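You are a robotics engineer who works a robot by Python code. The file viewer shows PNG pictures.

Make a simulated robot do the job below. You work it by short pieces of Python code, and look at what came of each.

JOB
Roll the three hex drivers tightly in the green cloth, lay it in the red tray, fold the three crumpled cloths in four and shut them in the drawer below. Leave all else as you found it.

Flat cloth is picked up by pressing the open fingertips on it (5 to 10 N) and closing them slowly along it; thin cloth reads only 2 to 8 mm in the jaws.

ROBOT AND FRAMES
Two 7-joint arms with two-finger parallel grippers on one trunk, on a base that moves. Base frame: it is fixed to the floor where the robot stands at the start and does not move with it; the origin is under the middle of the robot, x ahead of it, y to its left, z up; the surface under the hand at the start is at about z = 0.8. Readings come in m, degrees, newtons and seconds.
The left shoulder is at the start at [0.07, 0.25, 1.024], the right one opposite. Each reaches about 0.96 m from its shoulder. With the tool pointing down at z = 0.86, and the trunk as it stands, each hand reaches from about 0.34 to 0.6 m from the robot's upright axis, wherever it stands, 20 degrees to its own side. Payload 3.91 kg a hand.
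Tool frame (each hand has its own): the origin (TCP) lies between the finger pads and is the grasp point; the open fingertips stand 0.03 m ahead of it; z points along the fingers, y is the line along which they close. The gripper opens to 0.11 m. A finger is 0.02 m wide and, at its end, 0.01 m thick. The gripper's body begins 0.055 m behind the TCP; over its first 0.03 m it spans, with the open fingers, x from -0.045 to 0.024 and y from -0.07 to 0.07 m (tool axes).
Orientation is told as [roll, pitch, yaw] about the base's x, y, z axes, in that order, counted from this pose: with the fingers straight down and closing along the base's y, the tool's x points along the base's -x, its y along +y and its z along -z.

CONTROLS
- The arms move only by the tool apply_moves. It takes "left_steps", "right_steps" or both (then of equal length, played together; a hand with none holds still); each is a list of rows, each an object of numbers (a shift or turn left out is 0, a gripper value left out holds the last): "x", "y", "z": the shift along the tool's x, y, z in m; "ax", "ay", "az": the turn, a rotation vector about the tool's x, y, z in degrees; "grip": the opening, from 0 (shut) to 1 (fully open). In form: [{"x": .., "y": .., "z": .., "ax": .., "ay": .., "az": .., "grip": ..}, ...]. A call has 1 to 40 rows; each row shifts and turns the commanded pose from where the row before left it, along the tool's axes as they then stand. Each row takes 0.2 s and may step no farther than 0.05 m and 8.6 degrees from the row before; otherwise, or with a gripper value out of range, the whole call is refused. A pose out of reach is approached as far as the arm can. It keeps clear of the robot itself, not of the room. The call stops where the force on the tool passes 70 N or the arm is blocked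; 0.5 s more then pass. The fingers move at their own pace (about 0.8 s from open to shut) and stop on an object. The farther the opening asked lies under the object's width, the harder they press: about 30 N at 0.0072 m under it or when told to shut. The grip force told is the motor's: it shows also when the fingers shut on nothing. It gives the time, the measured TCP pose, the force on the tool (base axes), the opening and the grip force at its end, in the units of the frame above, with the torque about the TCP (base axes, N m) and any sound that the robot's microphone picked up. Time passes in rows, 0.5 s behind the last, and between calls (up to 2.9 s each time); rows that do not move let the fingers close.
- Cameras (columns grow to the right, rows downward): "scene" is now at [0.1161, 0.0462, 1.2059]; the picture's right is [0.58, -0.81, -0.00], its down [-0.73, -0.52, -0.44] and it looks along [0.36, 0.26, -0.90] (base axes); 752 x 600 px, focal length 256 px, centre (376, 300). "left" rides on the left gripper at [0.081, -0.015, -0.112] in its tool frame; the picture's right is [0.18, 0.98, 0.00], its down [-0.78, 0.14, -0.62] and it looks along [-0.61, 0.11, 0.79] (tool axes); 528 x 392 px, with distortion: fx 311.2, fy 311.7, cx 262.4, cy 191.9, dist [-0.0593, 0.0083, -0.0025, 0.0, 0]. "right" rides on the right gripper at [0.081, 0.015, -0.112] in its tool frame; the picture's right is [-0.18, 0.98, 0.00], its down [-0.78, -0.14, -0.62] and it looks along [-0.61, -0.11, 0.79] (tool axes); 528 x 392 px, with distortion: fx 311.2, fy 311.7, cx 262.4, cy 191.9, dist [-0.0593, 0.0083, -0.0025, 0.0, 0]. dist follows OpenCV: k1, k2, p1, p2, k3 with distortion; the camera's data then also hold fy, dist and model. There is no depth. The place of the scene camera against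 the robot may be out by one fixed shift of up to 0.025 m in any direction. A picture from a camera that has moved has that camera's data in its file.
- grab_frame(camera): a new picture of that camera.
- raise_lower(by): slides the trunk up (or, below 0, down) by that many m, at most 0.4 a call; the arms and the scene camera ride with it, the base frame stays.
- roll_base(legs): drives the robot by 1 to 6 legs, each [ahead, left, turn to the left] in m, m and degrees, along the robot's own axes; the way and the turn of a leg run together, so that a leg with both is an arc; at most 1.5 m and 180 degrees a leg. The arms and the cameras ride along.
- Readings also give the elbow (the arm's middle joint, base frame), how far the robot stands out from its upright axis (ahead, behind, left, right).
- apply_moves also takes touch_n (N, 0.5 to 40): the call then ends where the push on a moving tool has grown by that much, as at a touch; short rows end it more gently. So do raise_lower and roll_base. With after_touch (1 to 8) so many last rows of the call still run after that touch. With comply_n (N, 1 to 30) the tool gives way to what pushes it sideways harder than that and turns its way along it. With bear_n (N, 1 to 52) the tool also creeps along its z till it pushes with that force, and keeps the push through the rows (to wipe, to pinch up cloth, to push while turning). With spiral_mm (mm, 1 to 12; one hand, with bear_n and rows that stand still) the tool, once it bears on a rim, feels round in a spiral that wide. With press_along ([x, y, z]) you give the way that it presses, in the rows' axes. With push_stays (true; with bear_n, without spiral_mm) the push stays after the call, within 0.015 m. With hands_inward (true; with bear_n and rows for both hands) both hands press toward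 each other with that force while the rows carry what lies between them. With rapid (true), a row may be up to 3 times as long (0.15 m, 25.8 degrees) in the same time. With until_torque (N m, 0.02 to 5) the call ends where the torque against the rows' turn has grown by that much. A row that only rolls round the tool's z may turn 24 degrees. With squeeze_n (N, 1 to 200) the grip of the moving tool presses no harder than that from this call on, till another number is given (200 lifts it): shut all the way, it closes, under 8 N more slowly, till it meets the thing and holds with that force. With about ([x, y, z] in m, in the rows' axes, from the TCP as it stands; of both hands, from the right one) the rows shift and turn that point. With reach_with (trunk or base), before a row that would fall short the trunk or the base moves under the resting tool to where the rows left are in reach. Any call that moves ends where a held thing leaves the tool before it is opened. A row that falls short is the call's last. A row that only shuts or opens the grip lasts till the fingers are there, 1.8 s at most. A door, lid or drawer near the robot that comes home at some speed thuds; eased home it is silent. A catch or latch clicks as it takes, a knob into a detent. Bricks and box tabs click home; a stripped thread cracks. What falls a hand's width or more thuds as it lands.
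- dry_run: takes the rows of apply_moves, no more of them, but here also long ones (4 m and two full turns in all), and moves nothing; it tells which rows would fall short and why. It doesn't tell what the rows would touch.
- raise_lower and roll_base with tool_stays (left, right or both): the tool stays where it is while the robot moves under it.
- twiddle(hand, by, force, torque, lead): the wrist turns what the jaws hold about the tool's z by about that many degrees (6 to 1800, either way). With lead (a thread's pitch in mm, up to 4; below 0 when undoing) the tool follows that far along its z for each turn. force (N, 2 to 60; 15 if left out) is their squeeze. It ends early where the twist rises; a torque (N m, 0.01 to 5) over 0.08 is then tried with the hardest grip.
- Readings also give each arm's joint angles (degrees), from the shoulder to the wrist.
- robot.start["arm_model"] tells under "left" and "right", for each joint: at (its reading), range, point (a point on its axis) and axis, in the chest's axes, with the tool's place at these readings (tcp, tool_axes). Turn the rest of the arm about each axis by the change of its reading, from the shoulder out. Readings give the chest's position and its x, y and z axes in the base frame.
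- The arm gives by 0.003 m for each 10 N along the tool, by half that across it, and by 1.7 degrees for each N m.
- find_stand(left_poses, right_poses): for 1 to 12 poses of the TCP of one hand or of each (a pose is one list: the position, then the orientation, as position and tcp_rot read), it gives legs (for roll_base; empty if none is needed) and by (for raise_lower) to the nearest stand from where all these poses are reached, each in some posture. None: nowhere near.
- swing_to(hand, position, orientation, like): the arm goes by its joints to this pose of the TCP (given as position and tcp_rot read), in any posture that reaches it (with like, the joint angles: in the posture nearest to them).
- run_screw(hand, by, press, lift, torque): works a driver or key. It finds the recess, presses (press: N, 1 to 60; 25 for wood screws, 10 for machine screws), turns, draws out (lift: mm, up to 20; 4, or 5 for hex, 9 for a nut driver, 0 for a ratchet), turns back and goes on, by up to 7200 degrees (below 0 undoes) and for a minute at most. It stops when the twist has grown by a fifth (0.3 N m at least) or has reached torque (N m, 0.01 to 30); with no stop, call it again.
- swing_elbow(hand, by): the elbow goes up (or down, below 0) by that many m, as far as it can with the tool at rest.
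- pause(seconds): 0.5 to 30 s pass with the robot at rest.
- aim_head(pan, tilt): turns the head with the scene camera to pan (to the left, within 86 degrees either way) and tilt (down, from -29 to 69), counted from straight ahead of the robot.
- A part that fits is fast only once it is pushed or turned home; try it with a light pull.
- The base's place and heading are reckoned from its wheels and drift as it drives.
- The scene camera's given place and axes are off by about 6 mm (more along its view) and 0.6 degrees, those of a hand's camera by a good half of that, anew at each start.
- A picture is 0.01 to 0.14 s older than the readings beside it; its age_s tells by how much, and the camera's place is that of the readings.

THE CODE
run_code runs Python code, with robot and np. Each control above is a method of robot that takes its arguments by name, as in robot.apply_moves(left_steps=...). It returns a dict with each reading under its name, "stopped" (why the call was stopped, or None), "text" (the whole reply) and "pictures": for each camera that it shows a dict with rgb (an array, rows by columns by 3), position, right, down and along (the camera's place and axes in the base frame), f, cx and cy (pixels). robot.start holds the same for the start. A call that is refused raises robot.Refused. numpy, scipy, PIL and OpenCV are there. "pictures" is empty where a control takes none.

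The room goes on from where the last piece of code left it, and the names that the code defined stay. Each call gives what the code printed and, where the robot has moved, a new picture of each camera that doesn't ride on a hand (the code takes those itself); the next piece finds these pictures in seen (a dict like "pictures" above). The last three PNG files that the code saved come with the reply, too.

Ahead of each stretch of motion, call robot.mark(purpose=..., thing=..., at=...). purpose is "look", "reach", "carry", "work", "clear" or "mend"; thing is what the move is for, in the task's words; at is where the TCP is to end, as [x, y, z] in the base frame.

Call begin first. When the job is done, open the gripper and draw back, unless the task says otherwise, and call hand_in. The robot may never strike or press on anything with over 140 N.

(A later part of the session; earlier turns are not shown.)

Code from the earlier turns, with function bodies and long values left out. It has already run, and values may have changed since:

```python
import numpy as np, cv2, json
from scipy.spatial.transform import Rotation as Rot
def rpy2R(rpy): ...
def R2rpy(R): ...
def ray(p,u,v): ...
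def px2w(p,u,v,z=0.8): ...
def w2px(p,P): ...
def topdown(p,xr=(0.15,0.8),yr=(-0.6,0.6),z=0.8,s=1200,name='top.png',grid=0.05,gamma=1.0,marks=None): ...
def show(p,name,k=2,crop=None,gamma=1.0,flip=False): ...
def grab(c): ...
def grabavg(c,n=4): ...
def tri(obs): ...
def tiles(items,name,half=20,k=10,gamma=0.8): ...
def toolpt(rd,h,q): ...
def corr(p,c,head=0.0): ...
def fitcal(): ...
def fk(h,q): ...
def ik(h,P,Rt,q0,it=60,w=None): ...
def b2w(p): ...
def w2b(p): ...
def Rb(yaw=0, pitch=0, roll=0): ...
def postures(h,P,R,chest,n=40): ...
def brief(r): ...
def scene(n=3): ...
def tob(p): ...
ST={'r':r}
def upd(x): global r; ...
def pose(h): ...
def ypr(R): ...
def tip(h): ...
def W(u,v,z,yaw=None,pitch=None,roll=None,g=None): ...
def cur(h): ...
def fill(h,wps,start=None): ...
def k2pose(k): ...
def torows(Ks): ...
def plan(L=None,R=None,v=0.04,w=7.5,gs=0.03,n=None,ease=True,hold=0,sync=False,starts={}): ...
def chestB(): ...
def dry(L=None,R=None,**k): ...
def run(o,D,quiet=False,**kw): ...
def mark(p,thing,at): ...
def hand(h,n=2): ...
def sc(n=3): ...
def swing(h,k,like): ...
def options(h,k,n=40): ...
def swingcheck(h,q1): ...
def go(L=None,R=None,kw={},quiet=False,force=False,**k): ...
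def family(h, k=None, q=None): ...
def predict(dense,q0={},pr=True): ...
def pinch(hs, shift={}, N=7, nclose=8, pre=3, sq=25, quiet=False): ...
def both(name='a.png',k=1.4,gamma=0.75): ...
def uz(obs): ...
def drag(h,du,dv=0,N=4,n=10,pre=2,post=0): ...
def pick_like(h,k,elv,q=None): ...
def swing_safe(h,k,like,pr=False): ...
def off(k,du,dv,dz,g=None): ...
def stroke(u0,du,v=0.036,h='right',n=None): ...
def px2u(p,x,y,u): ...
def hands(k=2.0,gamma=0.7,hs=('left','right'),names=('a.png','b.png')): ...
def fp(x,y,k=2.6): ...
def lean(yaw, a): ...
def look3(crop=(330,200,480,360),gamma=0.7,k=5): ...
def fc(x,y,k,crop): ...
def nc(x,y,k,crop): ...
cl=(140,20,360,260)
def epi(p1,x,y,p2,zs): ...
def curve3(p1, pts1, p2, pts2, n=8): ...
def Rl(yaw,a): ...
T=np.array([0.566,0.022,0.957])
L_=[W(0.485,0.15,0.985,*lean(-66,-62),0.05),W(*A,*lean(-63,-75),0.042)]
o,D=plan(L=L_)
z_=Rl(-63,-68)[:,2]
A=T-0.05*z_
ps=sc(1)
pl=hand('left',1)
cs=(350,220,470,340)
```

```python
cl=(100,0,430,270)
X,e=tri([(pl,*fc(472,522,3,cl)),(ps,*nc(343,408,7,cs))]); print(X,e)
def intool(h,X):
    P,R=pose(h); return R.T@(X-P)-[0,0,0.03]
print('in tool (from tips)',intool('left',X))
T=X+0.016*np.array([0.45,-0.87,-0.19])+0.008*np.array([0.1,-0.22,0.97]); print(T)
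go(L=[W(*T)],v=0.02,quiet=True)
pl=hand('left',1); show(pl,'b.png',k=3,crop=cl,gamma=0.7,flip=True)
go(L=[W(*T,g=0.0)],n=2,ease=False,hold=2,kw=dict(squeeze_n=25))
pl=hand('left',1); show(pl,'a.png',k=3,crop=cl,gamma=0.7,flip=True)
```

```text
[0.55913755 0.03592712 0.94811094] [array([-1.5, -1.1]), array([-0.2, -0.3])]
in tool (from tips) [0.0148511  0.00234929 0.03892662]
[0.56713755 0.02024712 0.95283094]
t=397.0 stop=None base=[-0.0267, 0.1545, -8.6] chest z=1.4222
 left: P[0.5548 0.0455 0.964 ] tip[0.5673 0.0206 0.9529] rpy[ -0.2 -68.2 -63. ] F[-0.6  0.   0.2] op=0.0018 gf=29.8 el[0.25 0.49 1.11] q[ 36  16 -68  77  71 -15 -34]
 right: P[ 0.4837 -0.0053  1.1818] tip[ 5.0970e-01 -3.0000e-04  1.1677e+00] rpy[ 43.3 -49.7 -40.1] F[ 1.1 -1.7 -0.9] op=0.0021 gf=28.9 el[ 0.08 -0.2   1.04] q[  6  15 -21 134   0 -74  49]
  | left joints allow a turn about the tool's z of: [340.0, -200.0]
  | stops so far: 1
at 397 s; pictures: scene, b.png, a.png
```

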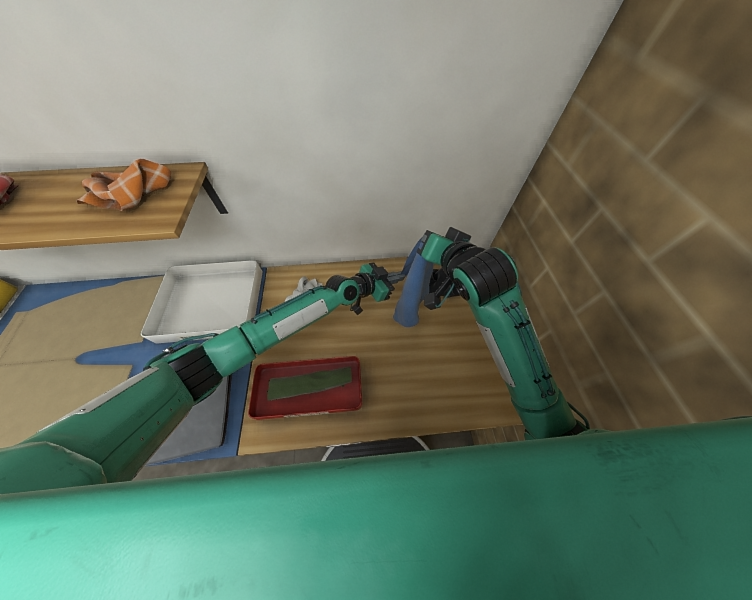

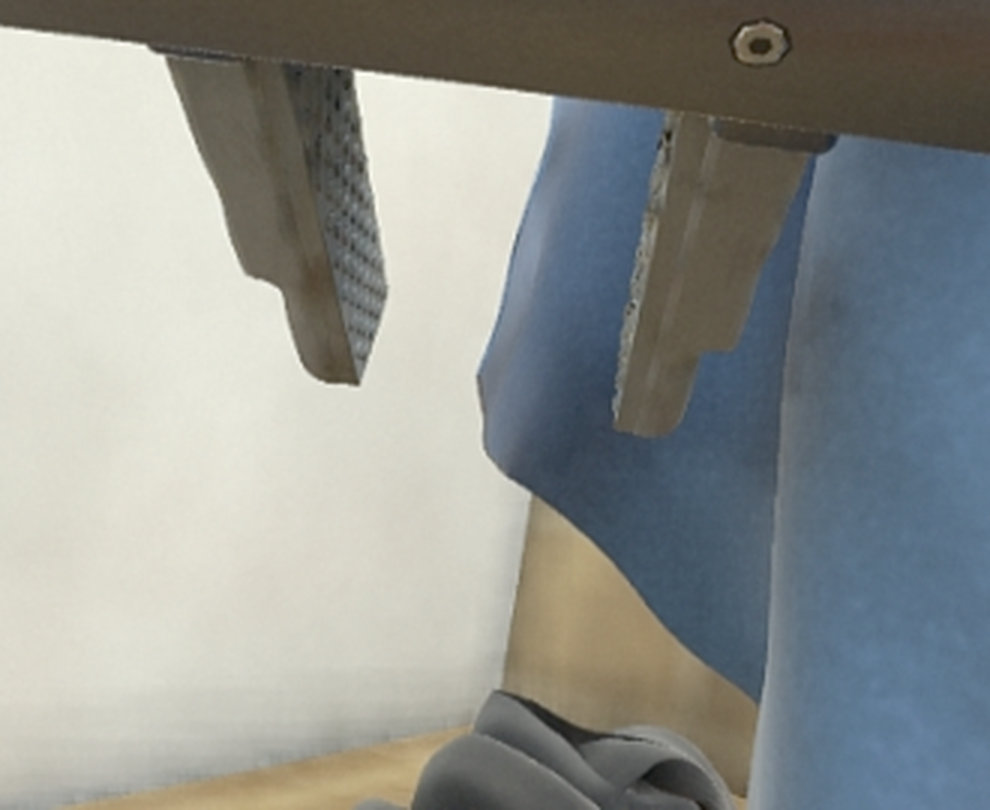

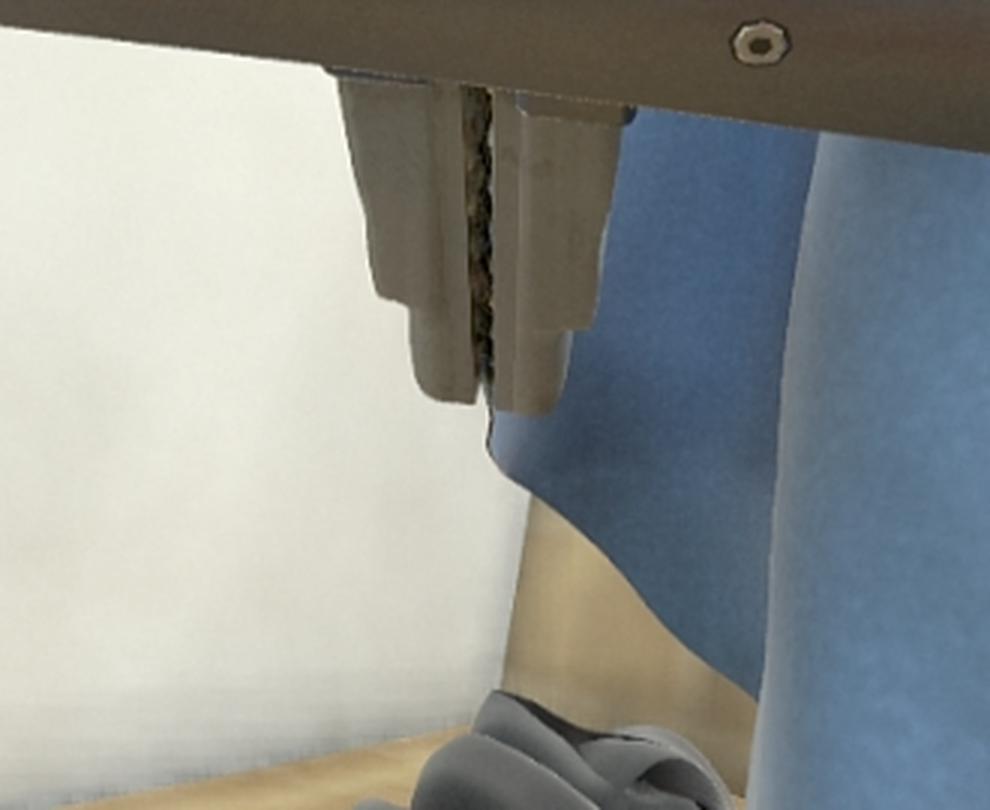

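```python
print(cur('left'),cur('right'))
L_=[W(0.56,0.07,1.04,-50,-52,-42),W(0.535,0.118,1.11,-85,-40,-15)]
R_=[W(0.52,-0.05,1.155,-15,-56,5),W(0.535,-0.102,1.11,0,-45,0)]
o,D=plan(L=L_,R=R_,sync=True); print(robot.dry_run(**o)['text']); predict(D);
print(np.linalg.norm(D['left'][:,:3]-D['right'][:,:3],axis=1).round(3))
```

```text
[ 5.67335650e-01  2.06272677e-02  9.52859033e-01 -3.62608184e+01
 -4.84089668e+01 -5.59824871e+01  0.00000000e+00] [ 5.09685731e-01 -2.52461772e-04  1.16767852e+00 -2.49958124e+01
 -6.14825267e+01  9.61790179e+00  0.00000000e+00]
every row is in reach
 model left err 0.0001 elbow v 0.49 0.51 zmin 1.09 j6 84 end [0.28 0.5  1.14] [ 41.  17. -59. 112.  17. -84. -23.]
 model right err 0.0001 elbow v -0.29 -0.2 zmin 1.04 j6 84 end [ 0.12 -0.29  1.08] [ 14.  30. -21. 125.  12. -84.  32.]
 GUARD ['right elbow at wall']
  shelf distance 0.221
[0.223 0.209 0.187 0.173 0.171 0.175 0.184 0.194 0.205 0.214 0.219 0.22 ]
at 397 s; pictures: scene
```

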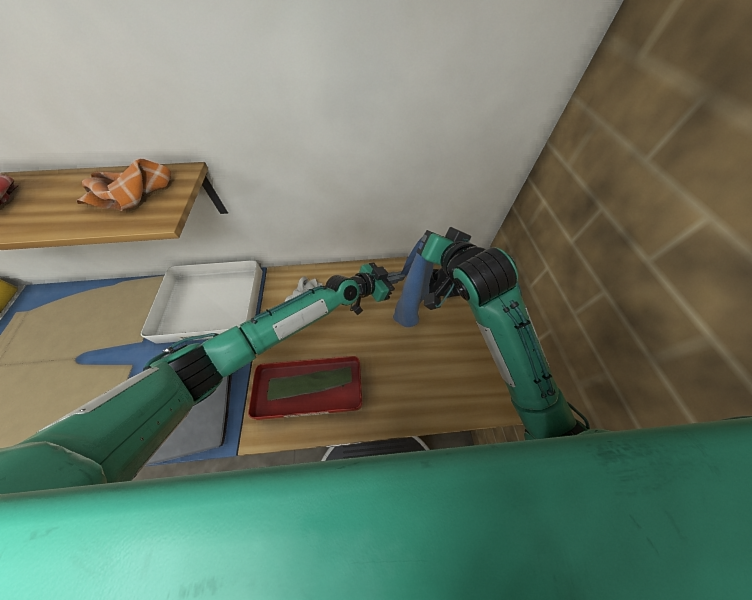

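```python
L_=[W(0.565,0.13,1.04,-50,-52,-42),W(0.555,0.221,1.11,-85,-40,-15)]
R_=[W(0.53,0.0,1.155,-15,-56,5),W(0.555,0.0,1.11,0,-45,0)]
o,D=plan(L=L_,R=R_,sync=True); print(robot.dry_run(**o)['text']); res=predict(D);
print(np.linalg.norm(D['left'][:,:3]-D['right'][:,:3],axis=1).round(3))
if not res['bad']:
    mark('work','spread the blue cloth',[0.535,0.11,1.13])
    go(L=L_,R=R_,sync=True,v=0.025,w=6,hold=4)
    ps=sc(1); show(ps,'c.png',k=4,crop=(280,200,500,360),gamma=0.7)
    both('a.png')
```

```text
every row is in reach
 model left err 0.0001 elbow v 0.49 0.6 zmin 1.1 j6 76 end [0.26 0.6  1.17] [ 42.  33. -58. 116.  26. -76. -25.]
 model right err 0.0001 elbow v -0.21 -0.2 zmin 1.04 j6 90 end [ 0.17 -0.21  1.07] [ 20.  17. -31. 119.   1. -90.  34.]
  shelf distance 0.186
[0.223 0.213 0.196 0.182 0.177 0.178 0.182 0.188 0.197 0.206 0.214 0.219
 0.221]
t=400.9 stop=None base=[-0.0267, 0.1545, -8.6] chest z=1.4222
 left: P[0.535  0.2285 1.1329] tip[0.5537 0.2208 1.1108] rpy[ 40.3 -14.6 -95.9] F[ 0.1 -0.3 -0.3] op=0.0018 gf=30.0 el[0.26 0.6  1.17] q[ 42  32 -57 117  25 -77 -25]
 right: P[5.3370e-01 2.0000e-04 1.1318e+00] tip[5.5500e-01 3.0000e-04 1.1107e+00] rpy[  0.1 -45.3  -0. ] F[ 0.9 -0.8 -0.7] op=0.0021 gf=28.4 el[ 0.16 -0.21  1.06] q[ 20  17 -30 120   0 -89  34]
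  | left joints allow a turn about the tool's z of: [220.0, -150.0]
  | right joints allow a turn about the tool's z of: [70.0, -300.0]
  | stops so far: 1
at 401 s; pictures: scene, c.png, a.png
```

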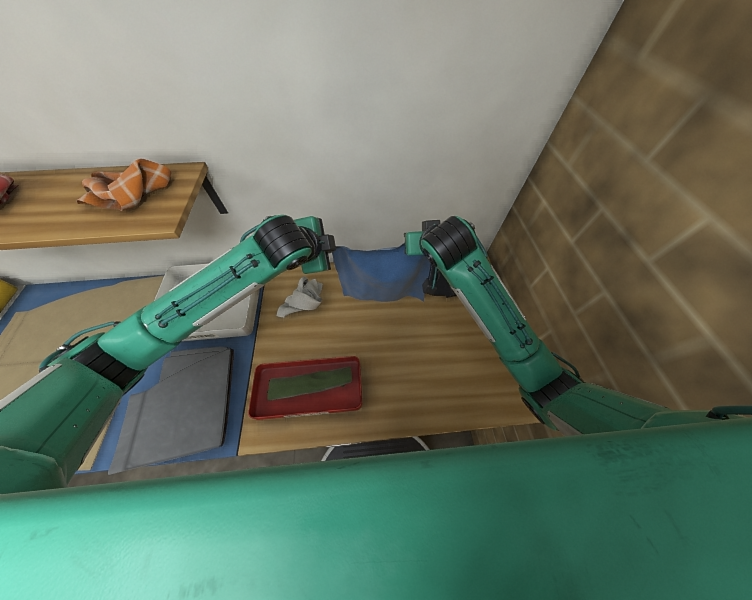

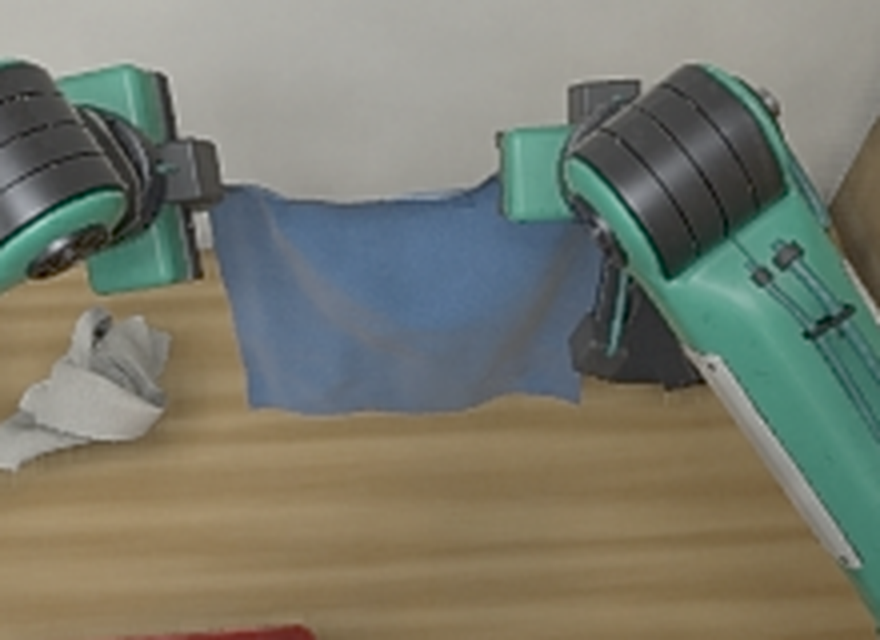

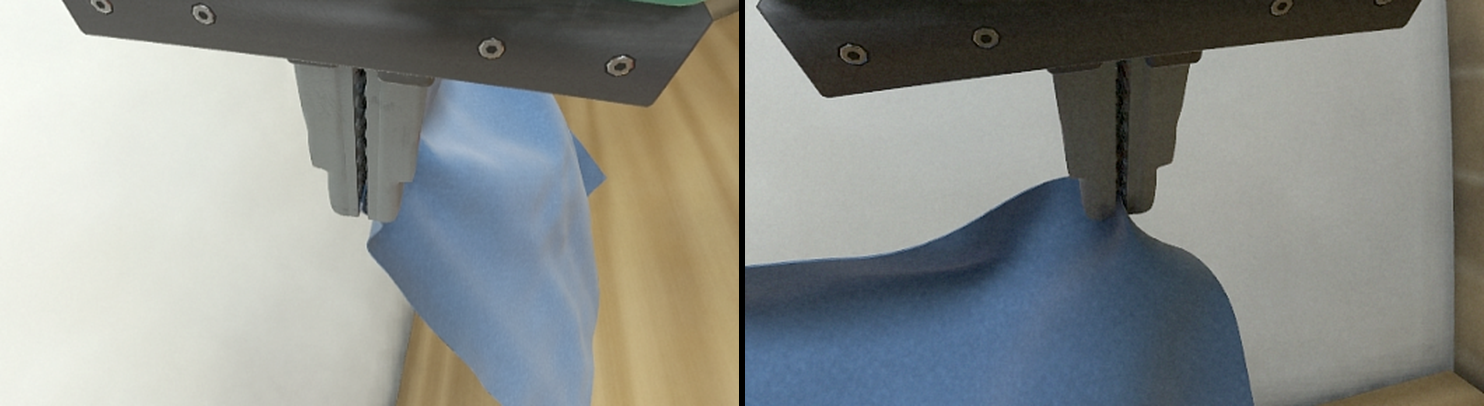

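```python
ps=sc(1); pl=hand('left',1); cs=(320,230,450,320)
show(ps,'c.png',k=8,crop=cs,gamma=0.7); show(pl,'a.png',k=2,crop=(0,0,528,280),gamma=0.7,flip=True)
for x,y in [(342.5,302),(425.25,301),(385,302.5),(385,250)]:
    print([np.round(px2u(ps,x,y,u),3) for u in (0.54,0.555,0.57)])
```

```text
[array([0.54 , 0.22 , 0.865]), array([0.555, 0.222, 0.841]), array([0.57 , 0.224, 0.817])]
[array([ 0.54 , -0.064,  0.827]), array([ 0.555, -0.071,  0.802]), array([ 0.57 , -0.079,  0.776])]
[array([0.54 , 0.078, 0.84 ]), array([0.555, 0.075, 0.814]), array([0.57 , 0.073, 0.789])]
[array([0.54 , 0.087, 1.099]), array([0.555, 0.084, 1.083]), array([0.57 , 0.082, 1.067])]
at 403 s; pictures: c.png, a.png
```

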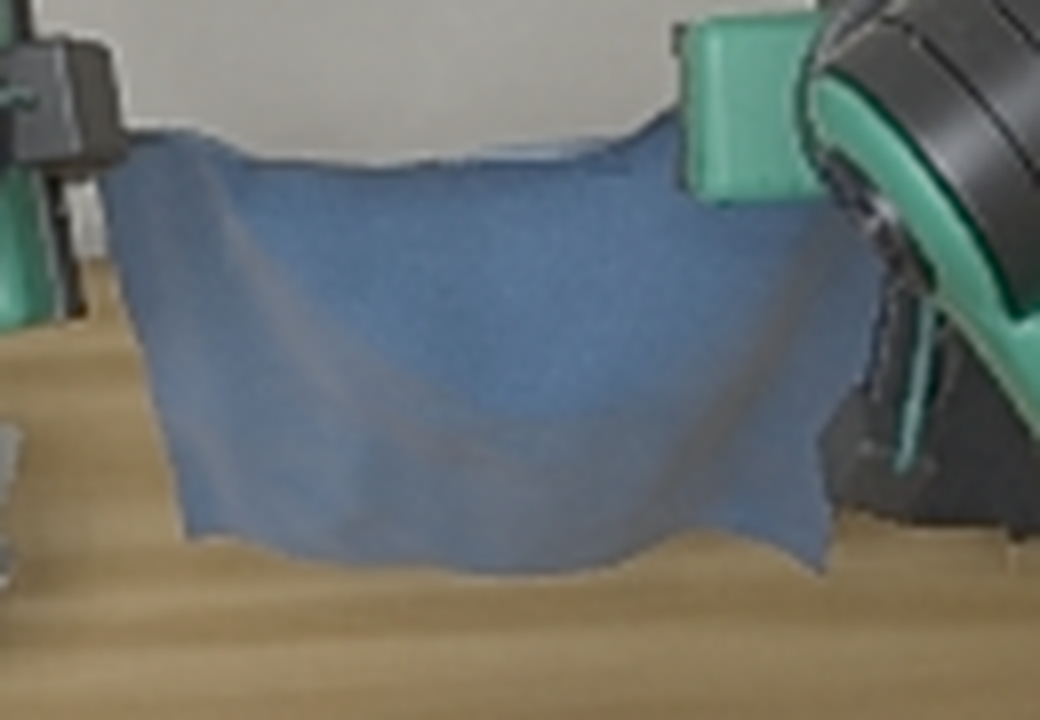

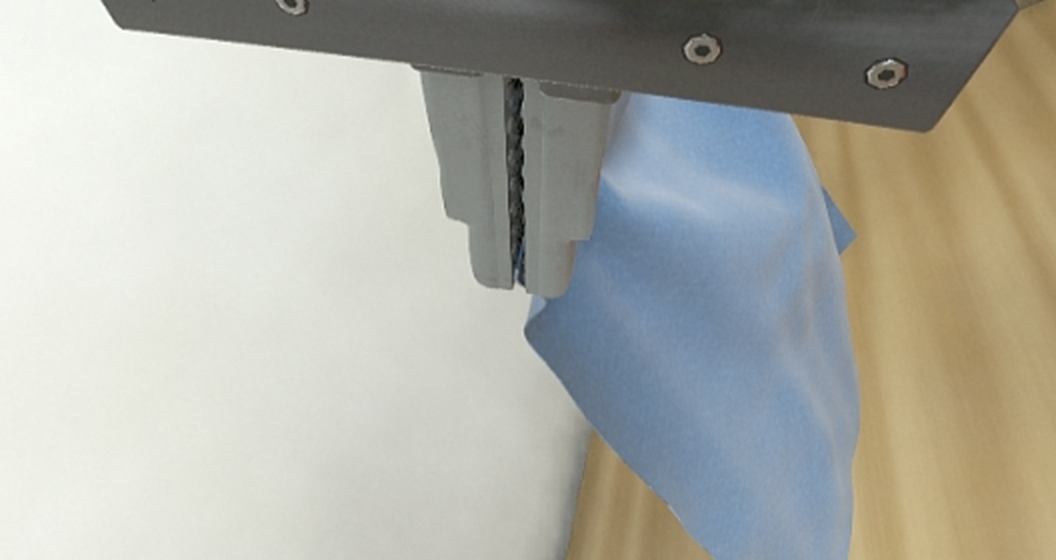

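```python
print(tri([(ps,*nc(825,575,8,cs)),(pl,*fc(856,238,2,(0,0,528,280)))]))
pr=hand('right',1)
show(pr,'a.png',k=2,gamma=0.7,flip=True)
```

```text
(array([ 0.52253182, -0.04867522,  0.85431605]), [array([ 0.1, -0.3]), array([-0.8, -0.3])])
at 403 s; pictures: a.png
```

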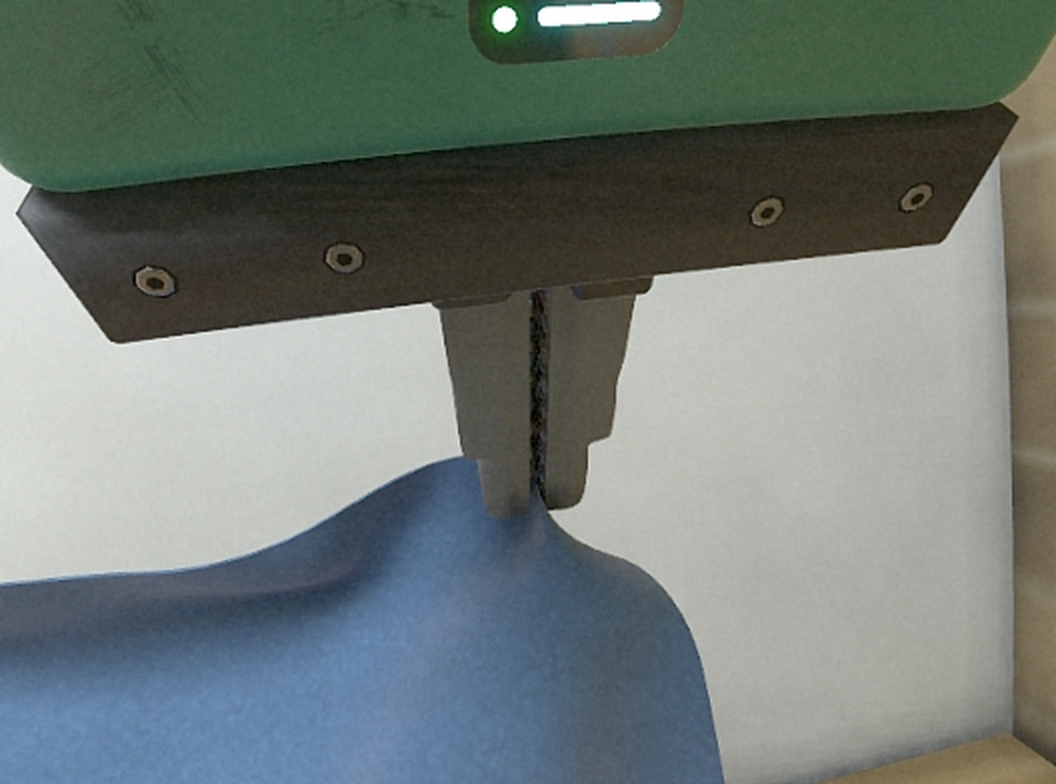

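```python
def pair(pts,vl,vr,lo,ro):
    L=[W(u,vl,z,*a) for (u,z),a in zip(pts,lo)]; R=[W(u,vr,z,*a) for (u,z),a in zip(pts,ro)]
    return L,R
pts=[(0.59,1.082),(0.575,1.058),(0.53,1.046),(0.465,1.0),(0.405,0.95)]
lo=[(-90,-36,-12),(-90,-32,-10),(-90,-30,-10),(-90,-25,-10),(-90,-18,-10)]
ro=[(0,-42,0),(0,-40,0),(0,-38,0),(0,-32,0),(0,-24,0)]
L_,R_=pair(pts,0.249,0.020,lo,ro)
o,D=plan(L=L_,R=R_,sync=True,v=0.016); print(len(D['left']),robot.dry_run(**o)['text']); res=predict(D);
print(np.linalg.norm(D['left'][:,:3]-D['right'][:,:3],axis=1).round(3))
```

```text
20 every row is in reach
 model left err 0.0002 elbow v 0.6 0.62 zmin 1.14 j6 80 end [0.19 0.62 1.14] [ 29.  37. -65. 118.  29. -79. -23.]
 model right err 0.0002 elbow v -0.21 -0.18 zmin 1.04 j6 92 end [ 0.05 -0.21  1.04] [  2.  18. -35. 120.   1. -92.  39.]
  shelf distance 0.155
[0.221 0.222 0.225 0.228 0.229 0.229 0.229 0.229 0.229 0.229 0.229 0.229
 0.229 0.229 0.229 0.229 0.229 0.229 0.229 0.229]
at 403 s; pictures: scene
```

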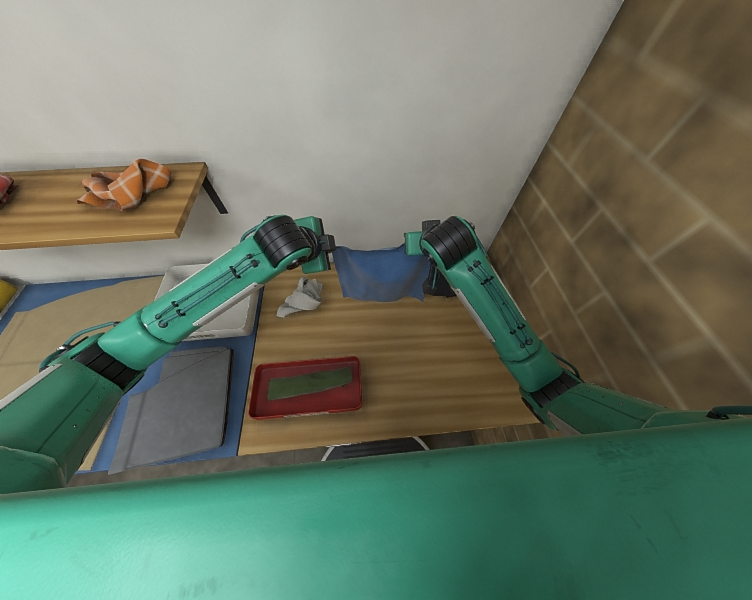

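```python
mark('work','fold the blue cloth in half',[0.395,0.135,0.978])
go(L=L_,R=R_,sync=True,v=0.016,hold=1)
ps=sc(2); topdown(ps,(0.33,0.68),(-0.12,0.36),0.802,s=2000,name='c.png',gamma=0.7,grid=0.05)
both('a.png')
```

```text
t=407.4 stop=None base=[-0.0267, 0.1545, -8.6] chest z=1.4223
 left: P[0.3958 0.2544 0.9779] tip[0.4048 0.2491 0.9498] rpy[ 18.1  -9.8 -93.2] F[-0.1 -0.3 -0.3] op=0.0018 gf=30.0 el[0.18 0.63 1.14] q[ 28  37 -64 119  29 -79 -23]
 right: P[0.393  0.0195 0.9769] tip[0.4052 0.0194 0.9495] rpy[ -0.  -23.9  -0.1] F[ 0.5 -0.1 -0.4] op=0.0021 gf=28.7 el[ 0.05 -0.21  1.04] q[  2  18 -35 120   1 -92  39]
  | left joints allow a turn about the tool's z of: [210.0, -190.0]
  | right joints allow a turn about the tool's z of: [80.0, -300.0]
  | stops so far: 1
at 408 s; pictures: scene, c.png, a.png
```

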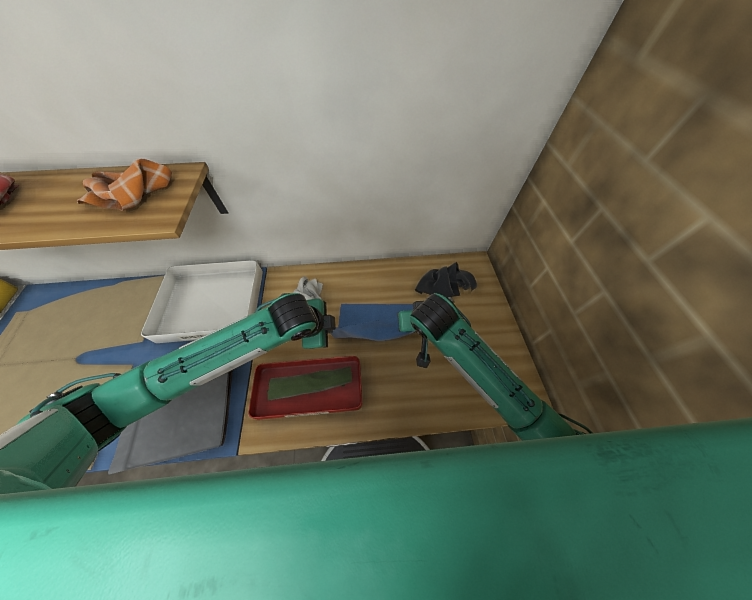

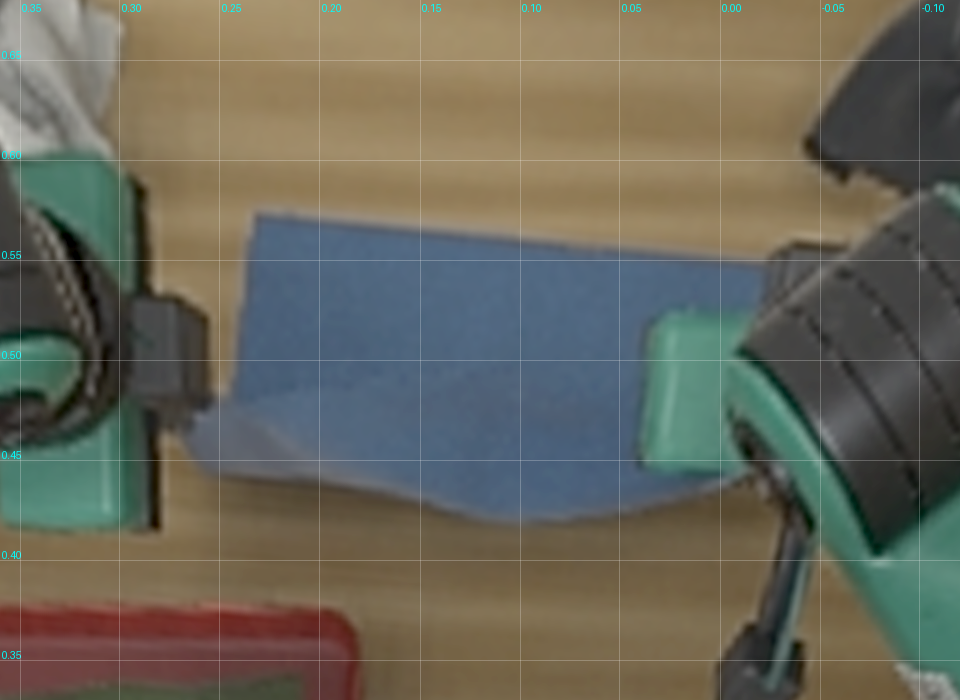

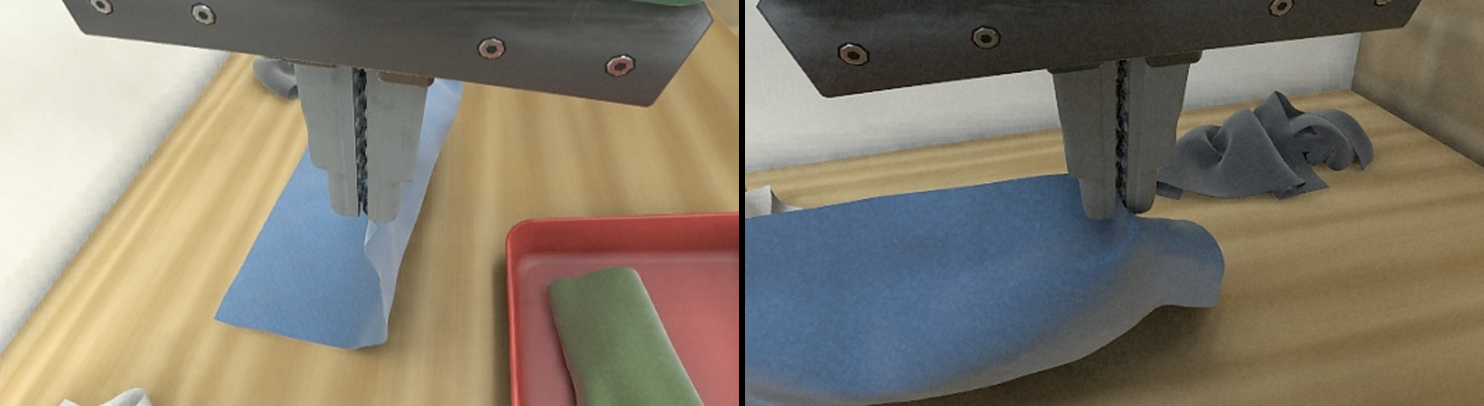

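```python
pl=hand('left',2); pr=hand('right',2)
topdown(pl,(0.40,0.62),(0.10,0.32),0.802,s=3500,name='a.png',gamma=0.7,grid=0.02)
topdown(pr,(0.40,0.62),(-0.12,0.10),0.802,s=3500,name='b.png',gamma=0.6,grid=0.02);
```

```text
at 408 s; pictures: a.png, b.png
```

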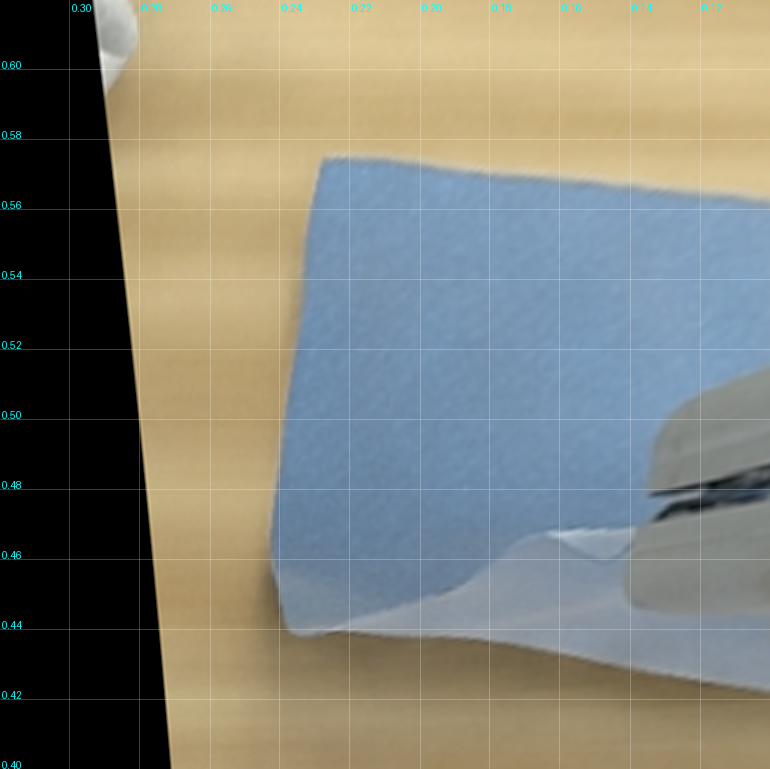

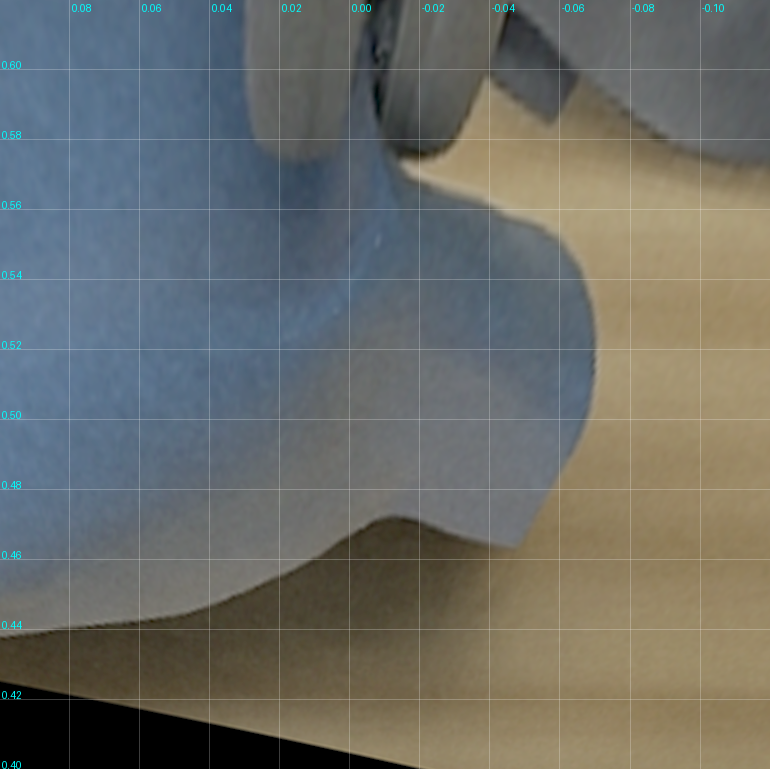

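```python
L_=[W(0.418,0.243,0.932,-92,-10,-10),W(0.470,0.233,0.900,-95,5,-8),W(0.520,0.227,0.858,-96,18,-6),W(0.556,0.223,0.822,-96,28,-5)]
R_=[W(0.398,0.014,0.930,-2,-20,0),W(0.448,0.005,0.900,-4,-14,0),W(0.499,-0.001,0.858,-6,-7,0),W(0.536,-0.005,0.822,-6,-2,0)]
go(L=L_,R=R_,sync=True,v=0.016,w=5,hold=1)
ps=sc(2); topdown(ps,(0.33,0.68),(-0.12,0.36),0.802,s=2000,name='c.png',gamma=0.7,grid=0.05)
hands(2.0)
```

```text
t=411.7 stop=None base=[-0.0267, 0.1545, -8.6] chest z=1.4227
 left: P[0.5724 0.2248 0.8476] tip[0.5586 0.2223 0.8211] rpy[-27.   -7.1 -93.1] F[-0.3 -0.3 -0.4] op=0.0018 gf=30.1 el[0.35 0.32 1.21] q[ 56  -8 -61   8  64 -86 -81]
 right: P[ 0.535  -0.0045  0.8519] tip[ 0.5361 -0.0045  0.8219] rpy[ 0.2 -2.1 -5.8] F[ 0.1 -0.4 -0.3] op=0.0021 gf=28.3 el[ 0.18 -0.15  1.06] q[ 22   8 -28  74  16 -88  30]
  | left joints allow a turn about the tool's z of: [90.0, -250.0]
  | right joints allow a turn about the tool's z of: [100.0, -230.0]
  | stops so far: 1
at 412 s; pictures: scene, c.png, a.png, b.png
```

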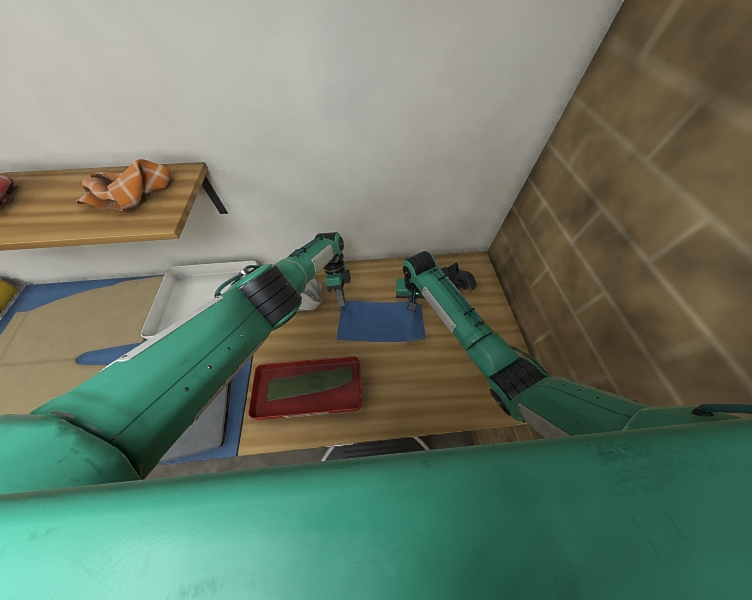

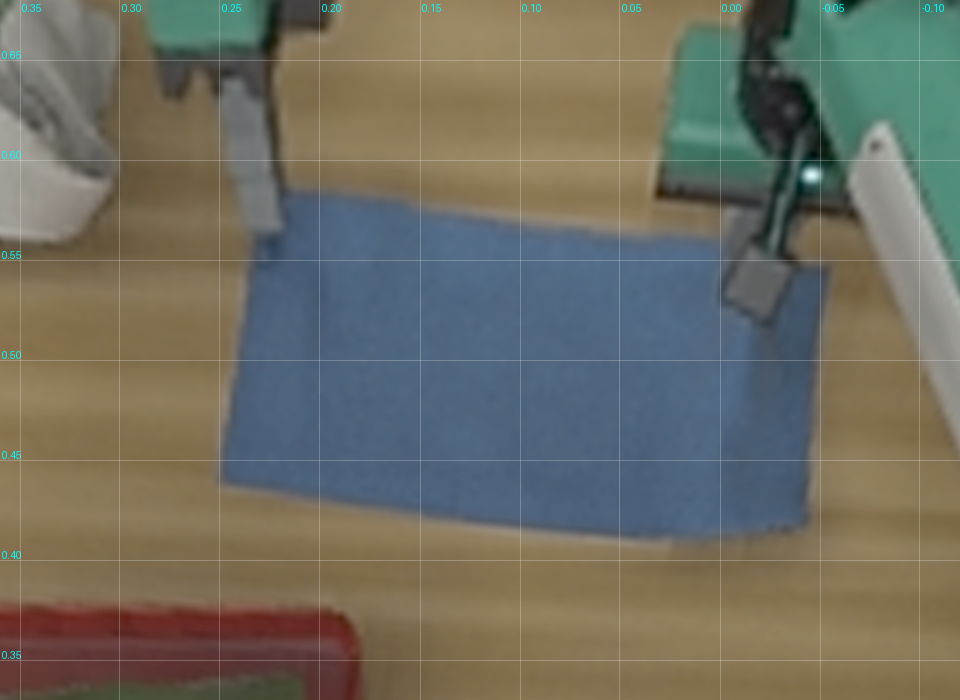

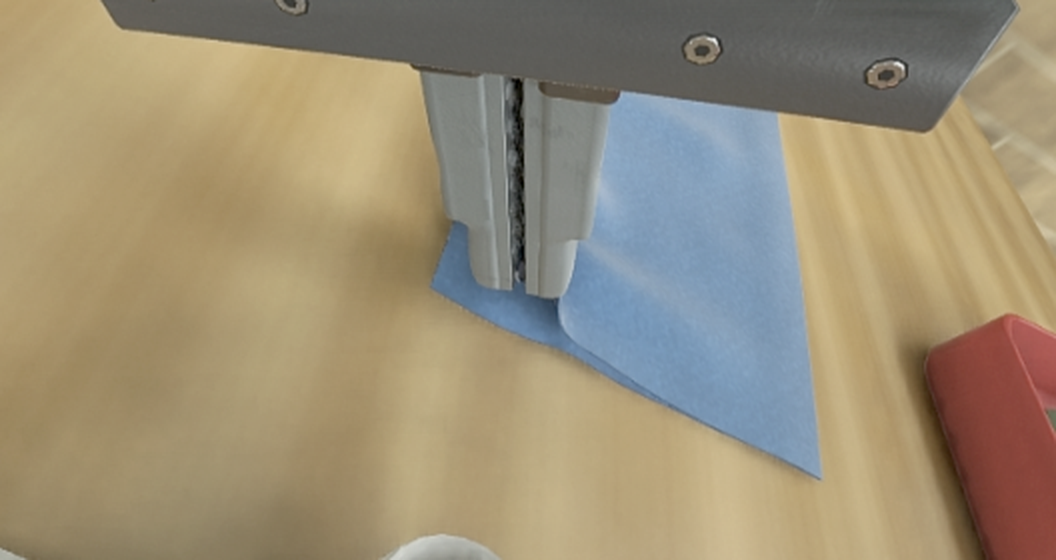

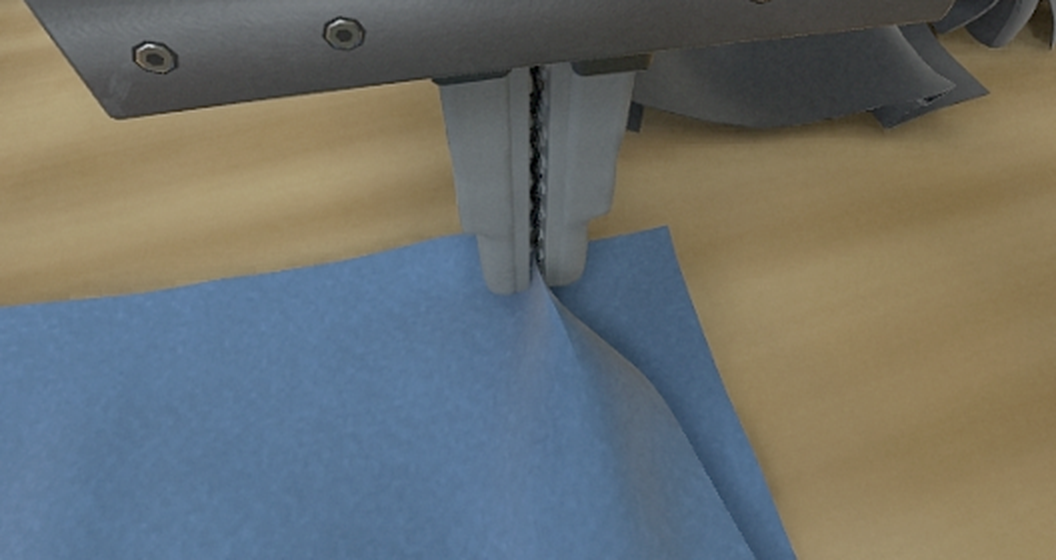

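```python
c0=(0,0,528,280); pl,pr=ST['hleft'],ST['hright']
print('L lower',px2w(pl,*fc(432,286,2,c0),0.802),'L fold',px2w(pl,*fc(820,478,2,c0),0.803))
print('R lower',px2w(pr,*fc(667,227,2,c0),0.802))
print('R top edge',[px2w(pr,*fc(x,y,2,c0),z).round(3) for x,y,z in [(470,235,0.822),(300,268,0.81),(100,297,0.805)]])
```

```text
L lower [0.57785785 0.22663907 0.802     ] L fold [0.44330681 0.24912585 0.803     ]
R lower [ 0.54711583 -0.05102856  0.802     ]
R top edge [array([0.548, 0.01 , 0.822]), array([0.559, 0.058, 0.81 ]), array([0.569, 0.117, 0.805])]
at 412 s; pictures: none, as the robot has not moved
```

```python
go(L=[W(0.564,0.219,0.809,-96,18,-4)],R=[W(0.538,-0.006,0.8055,-6,0,0)],sync=True,n=3,ease=False,quiet=True)
def unpinch(h,g=0.036,shift=(0,0),N=2.5,n=5,pre=2):
    k=cur(h); Ks=[k.copy() for i in range(pre+1)]
    for i in range(1,n+1):
        a=k.copy(); a[0]+=shift[0]*i/n; a[1]+=shift[1]*i/n; a[6]=g*i/n; Ks.append(a)
    Ks.append(Ks[-1].copy())
    D={h:np.array(Ks)}; return run({h+'_steps':torows(D[h])},D,bear_n=N,squeeze_n=200)
unpinch('right',0.036,(-0.0018,-0.017))
mark('clear','the blue cloth',[0.56,0.22,0.88])
go(L=[W(0.578,0.218,0.811,-96,8,-4,0.03),W(0.585,0.222,0.83,-96,2,-4,0.04),W(0.57,0.235,0.86,-96,-3,-6,0.04)],R=[W(0.536,-0.023,0.812,-6,0,0,0.036),W(0.536,-0.023,0.835,-6,-2,0,0.036),W(0.53,-0.023,0.86,-6,-5,0,0.036)],sync=True,v=0.015,kw=dict(squeeze_n=200))
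ps=sc(2); topdown(ps,(0.33,0.68),(-0.12,0.36),0.802,s=2000,name='c.png',gamma=0.7,grid=0.05)
hands(2.0)
```

```text
t=415.2 stop=None base=[-0.0267, 0.1545, -8.6] chest z=1.4226
 left: P[0.5701 0.2229 0.8394] tip[0.5607 0.2207 0.811 ] rpy[-17.9  -5.8 -94.2] F[-0.1 -0.4  0.7] op=0.0018 gf=29.7 el[0.33 0.4  1.17] q[ 49   3 -65  36  62 -82 -67]
 right: P[ 0.536  -0.0236  0.8353] tip[ 0.536  -0.0236  0.8053] rpy[-0.1  0.1 -6.1] F[ 0.1 -0.1 -0.5] op=0.0357 gf=0.0 el[ 0.19 -0.15  1.06] q[ 23   9 -27  70  17 -87  28]
  | right joints allow a turn about the tool's z of: [110.0, -220.0]
  | stops so far: 1
t=417.1 stop=None base=[-0.0267, 0.1545, -8.6] chest z=1.4226
 left: P[0.568  0.2378 0.8897] tip[0.5696 0.2349 0.8599] rpy[  3.7  -5.3 -96.3] F[-0.  -0.4 -0.3] op=0.0408 gf=0.0 el[0.29 0.51 1.15] q[ 44  19 -67  71  50 -74 -50]
 right: P[ 0.5271 -0.0223  0.8899] tip[ 0.5296 -0.0222  0.86  ] rpy[ 0.6 -4.8 -6.1] F[ 0.3 -0.5 -0.5] op=0.0357 gf=0.1 el[ 0.17 -0.17  1.06] q[ 20  11 -26  83  16 -92  30]
  | left joints allow a turn about the tool's z of: [130.0, -250.0]
  | right joints allow a turn about the tool's z of: [100.0, -240.0]
  | stops so far: 1
at 417 s; pictures: scene, c.png, a.png, b.png
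```

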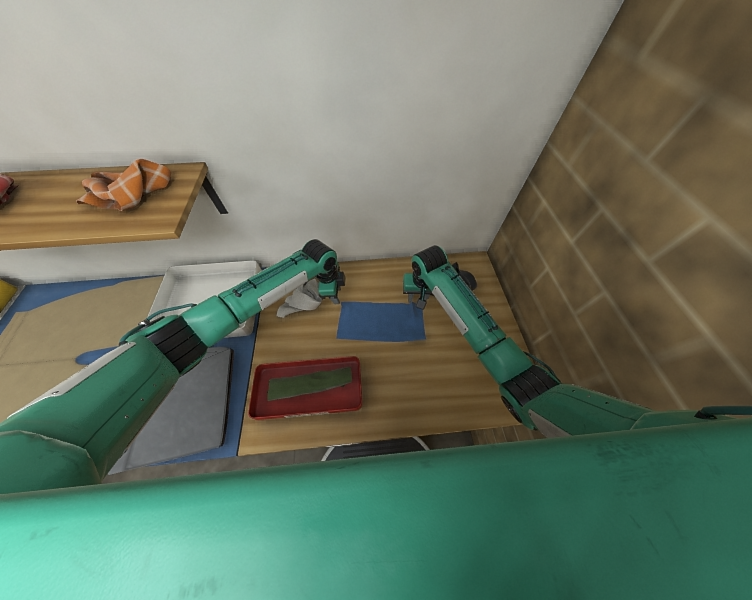

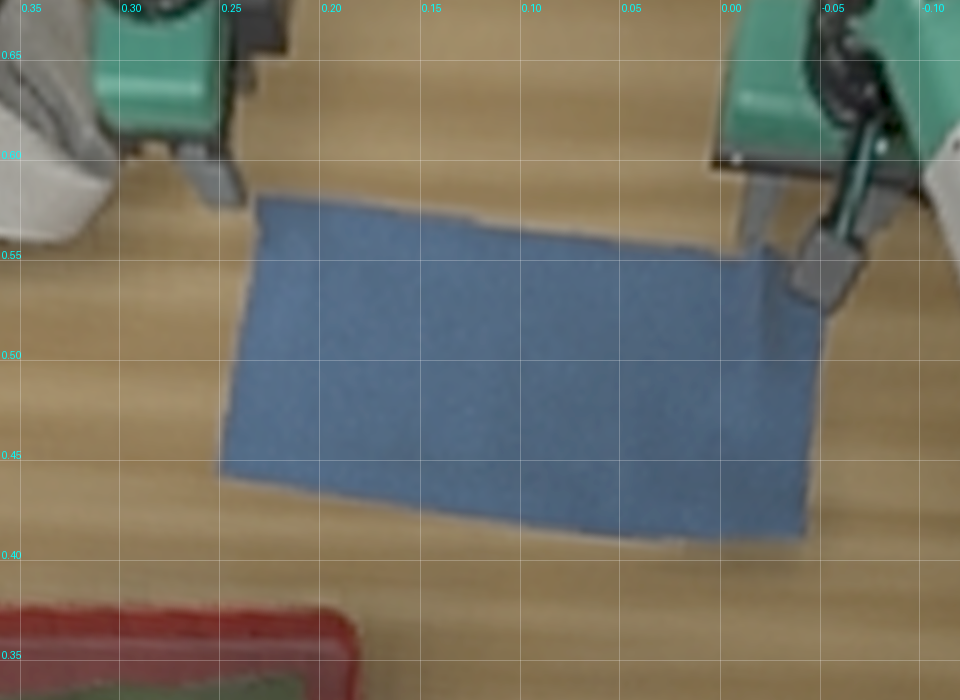

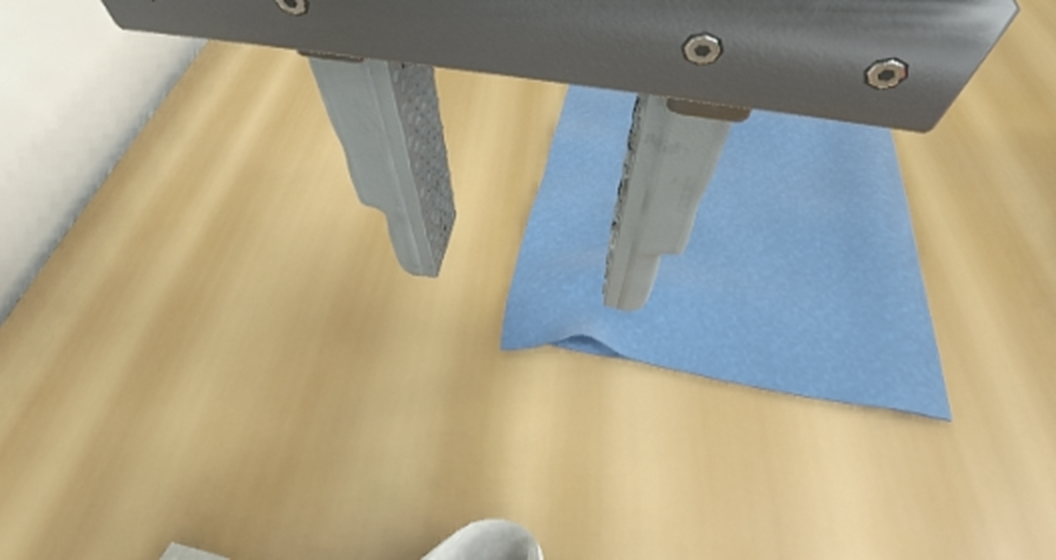

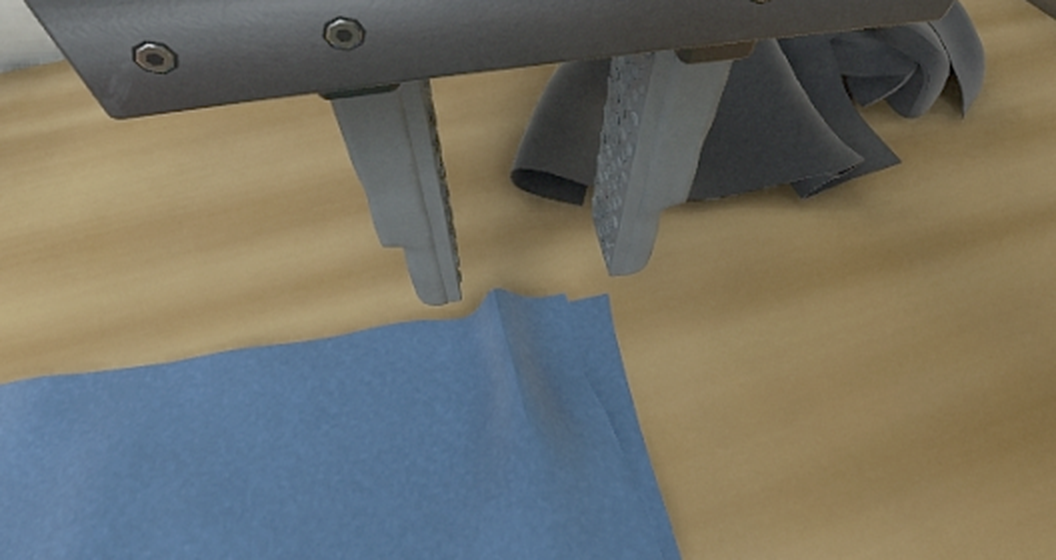

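```python
L_=[W(0.565,0.17,0.875,-140,0,-4,0.04),W(0.553,0.095,0.845,-183,0,0,0.04),W(0.552,0.090,0.815,-186,0,0,0.04)]
R_=[W(0.48,0.02,0.87,-6,-14,0,0.04),W(0.442,0.095,0.845,*lean(-6,-18),0.04),W(0.439,0.1015,0.817,*lean(-6,-18),0.04)]
o,D=plan(L=L_,R=R_,sync=True); print(len(D['left']),robot.dry_run(**o)['text']); res=predict(D);
def rotpair(c,ang,half,z,ll=0,lr=0,gl=None):
    # two hands on a line through c; ang = direction from right to left hand (deg from +u); leans outward
    d=np.array([np.cos(np.radians(ang)),np.sin(np.radians(ang))]); c=np.array(c)
    return W(*(c+half*d),z,*lean(ang-180,-ll),gl),W(*(c-half*d),z,*lean(ang,-lr),gl)
keys=[((0.4955,0.096),-6,0.86,0,18),((0.49,0.096),-2,0.97,2,20),((0.44,0.095),40,0.985,8,18),((0.38,0.09),88,0.975,12,12),((0.345,0.09),90,0.94,12,12),((0.27,0.09),90,0.875,12,12),((0.195,0.09),90,0.812,12,12)]
P_=[rotpair(c,a,0.0568,z,ll,lr) for c,a,z,ll,lr in keys]
L2=[p[0] for p in P_]; R2=[p[1] for p in P_]
o2,D2=plan(L=L_+L2,R=R_+R2,sync=True,v=0.045,w=8); print(len(D2['left'])); predict(D2);
```

```text
15 every row is in reach
 model left err 0.0002 elbow v 0.35 0.51 zmin 1.15 j6 76 end [0.34 0.35 1.18] [  52.   -3.  -86.   45.   57.  -69. -132.]
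 model right err 0.0001 elbow v -0.17 -0.12 zmin 1.03 j6 92 end [ 0.08 -0.12  1.03] [  7.   5. -39.  91.  -5. -80.  46.]
  shelf distance 0.165
40
 model left err 0.0002 elbow v 0.36 0.55 zmin 1.07 j6 91 end [0.13 0.55 1.07] [ 16.  26. -82. 109.  22. -74. -10.]
 model right err 0.0001 elbow v -0.33 -0.12 zmin 1.03 j6 101 end [ 0.01 -0.33  1.09] [ -3.  37. -57. 116.  22. -73. -31.]
 GUARD ['right elbow at wall']
  shelf distance 0.163
at 417 s; pictures: scene
```

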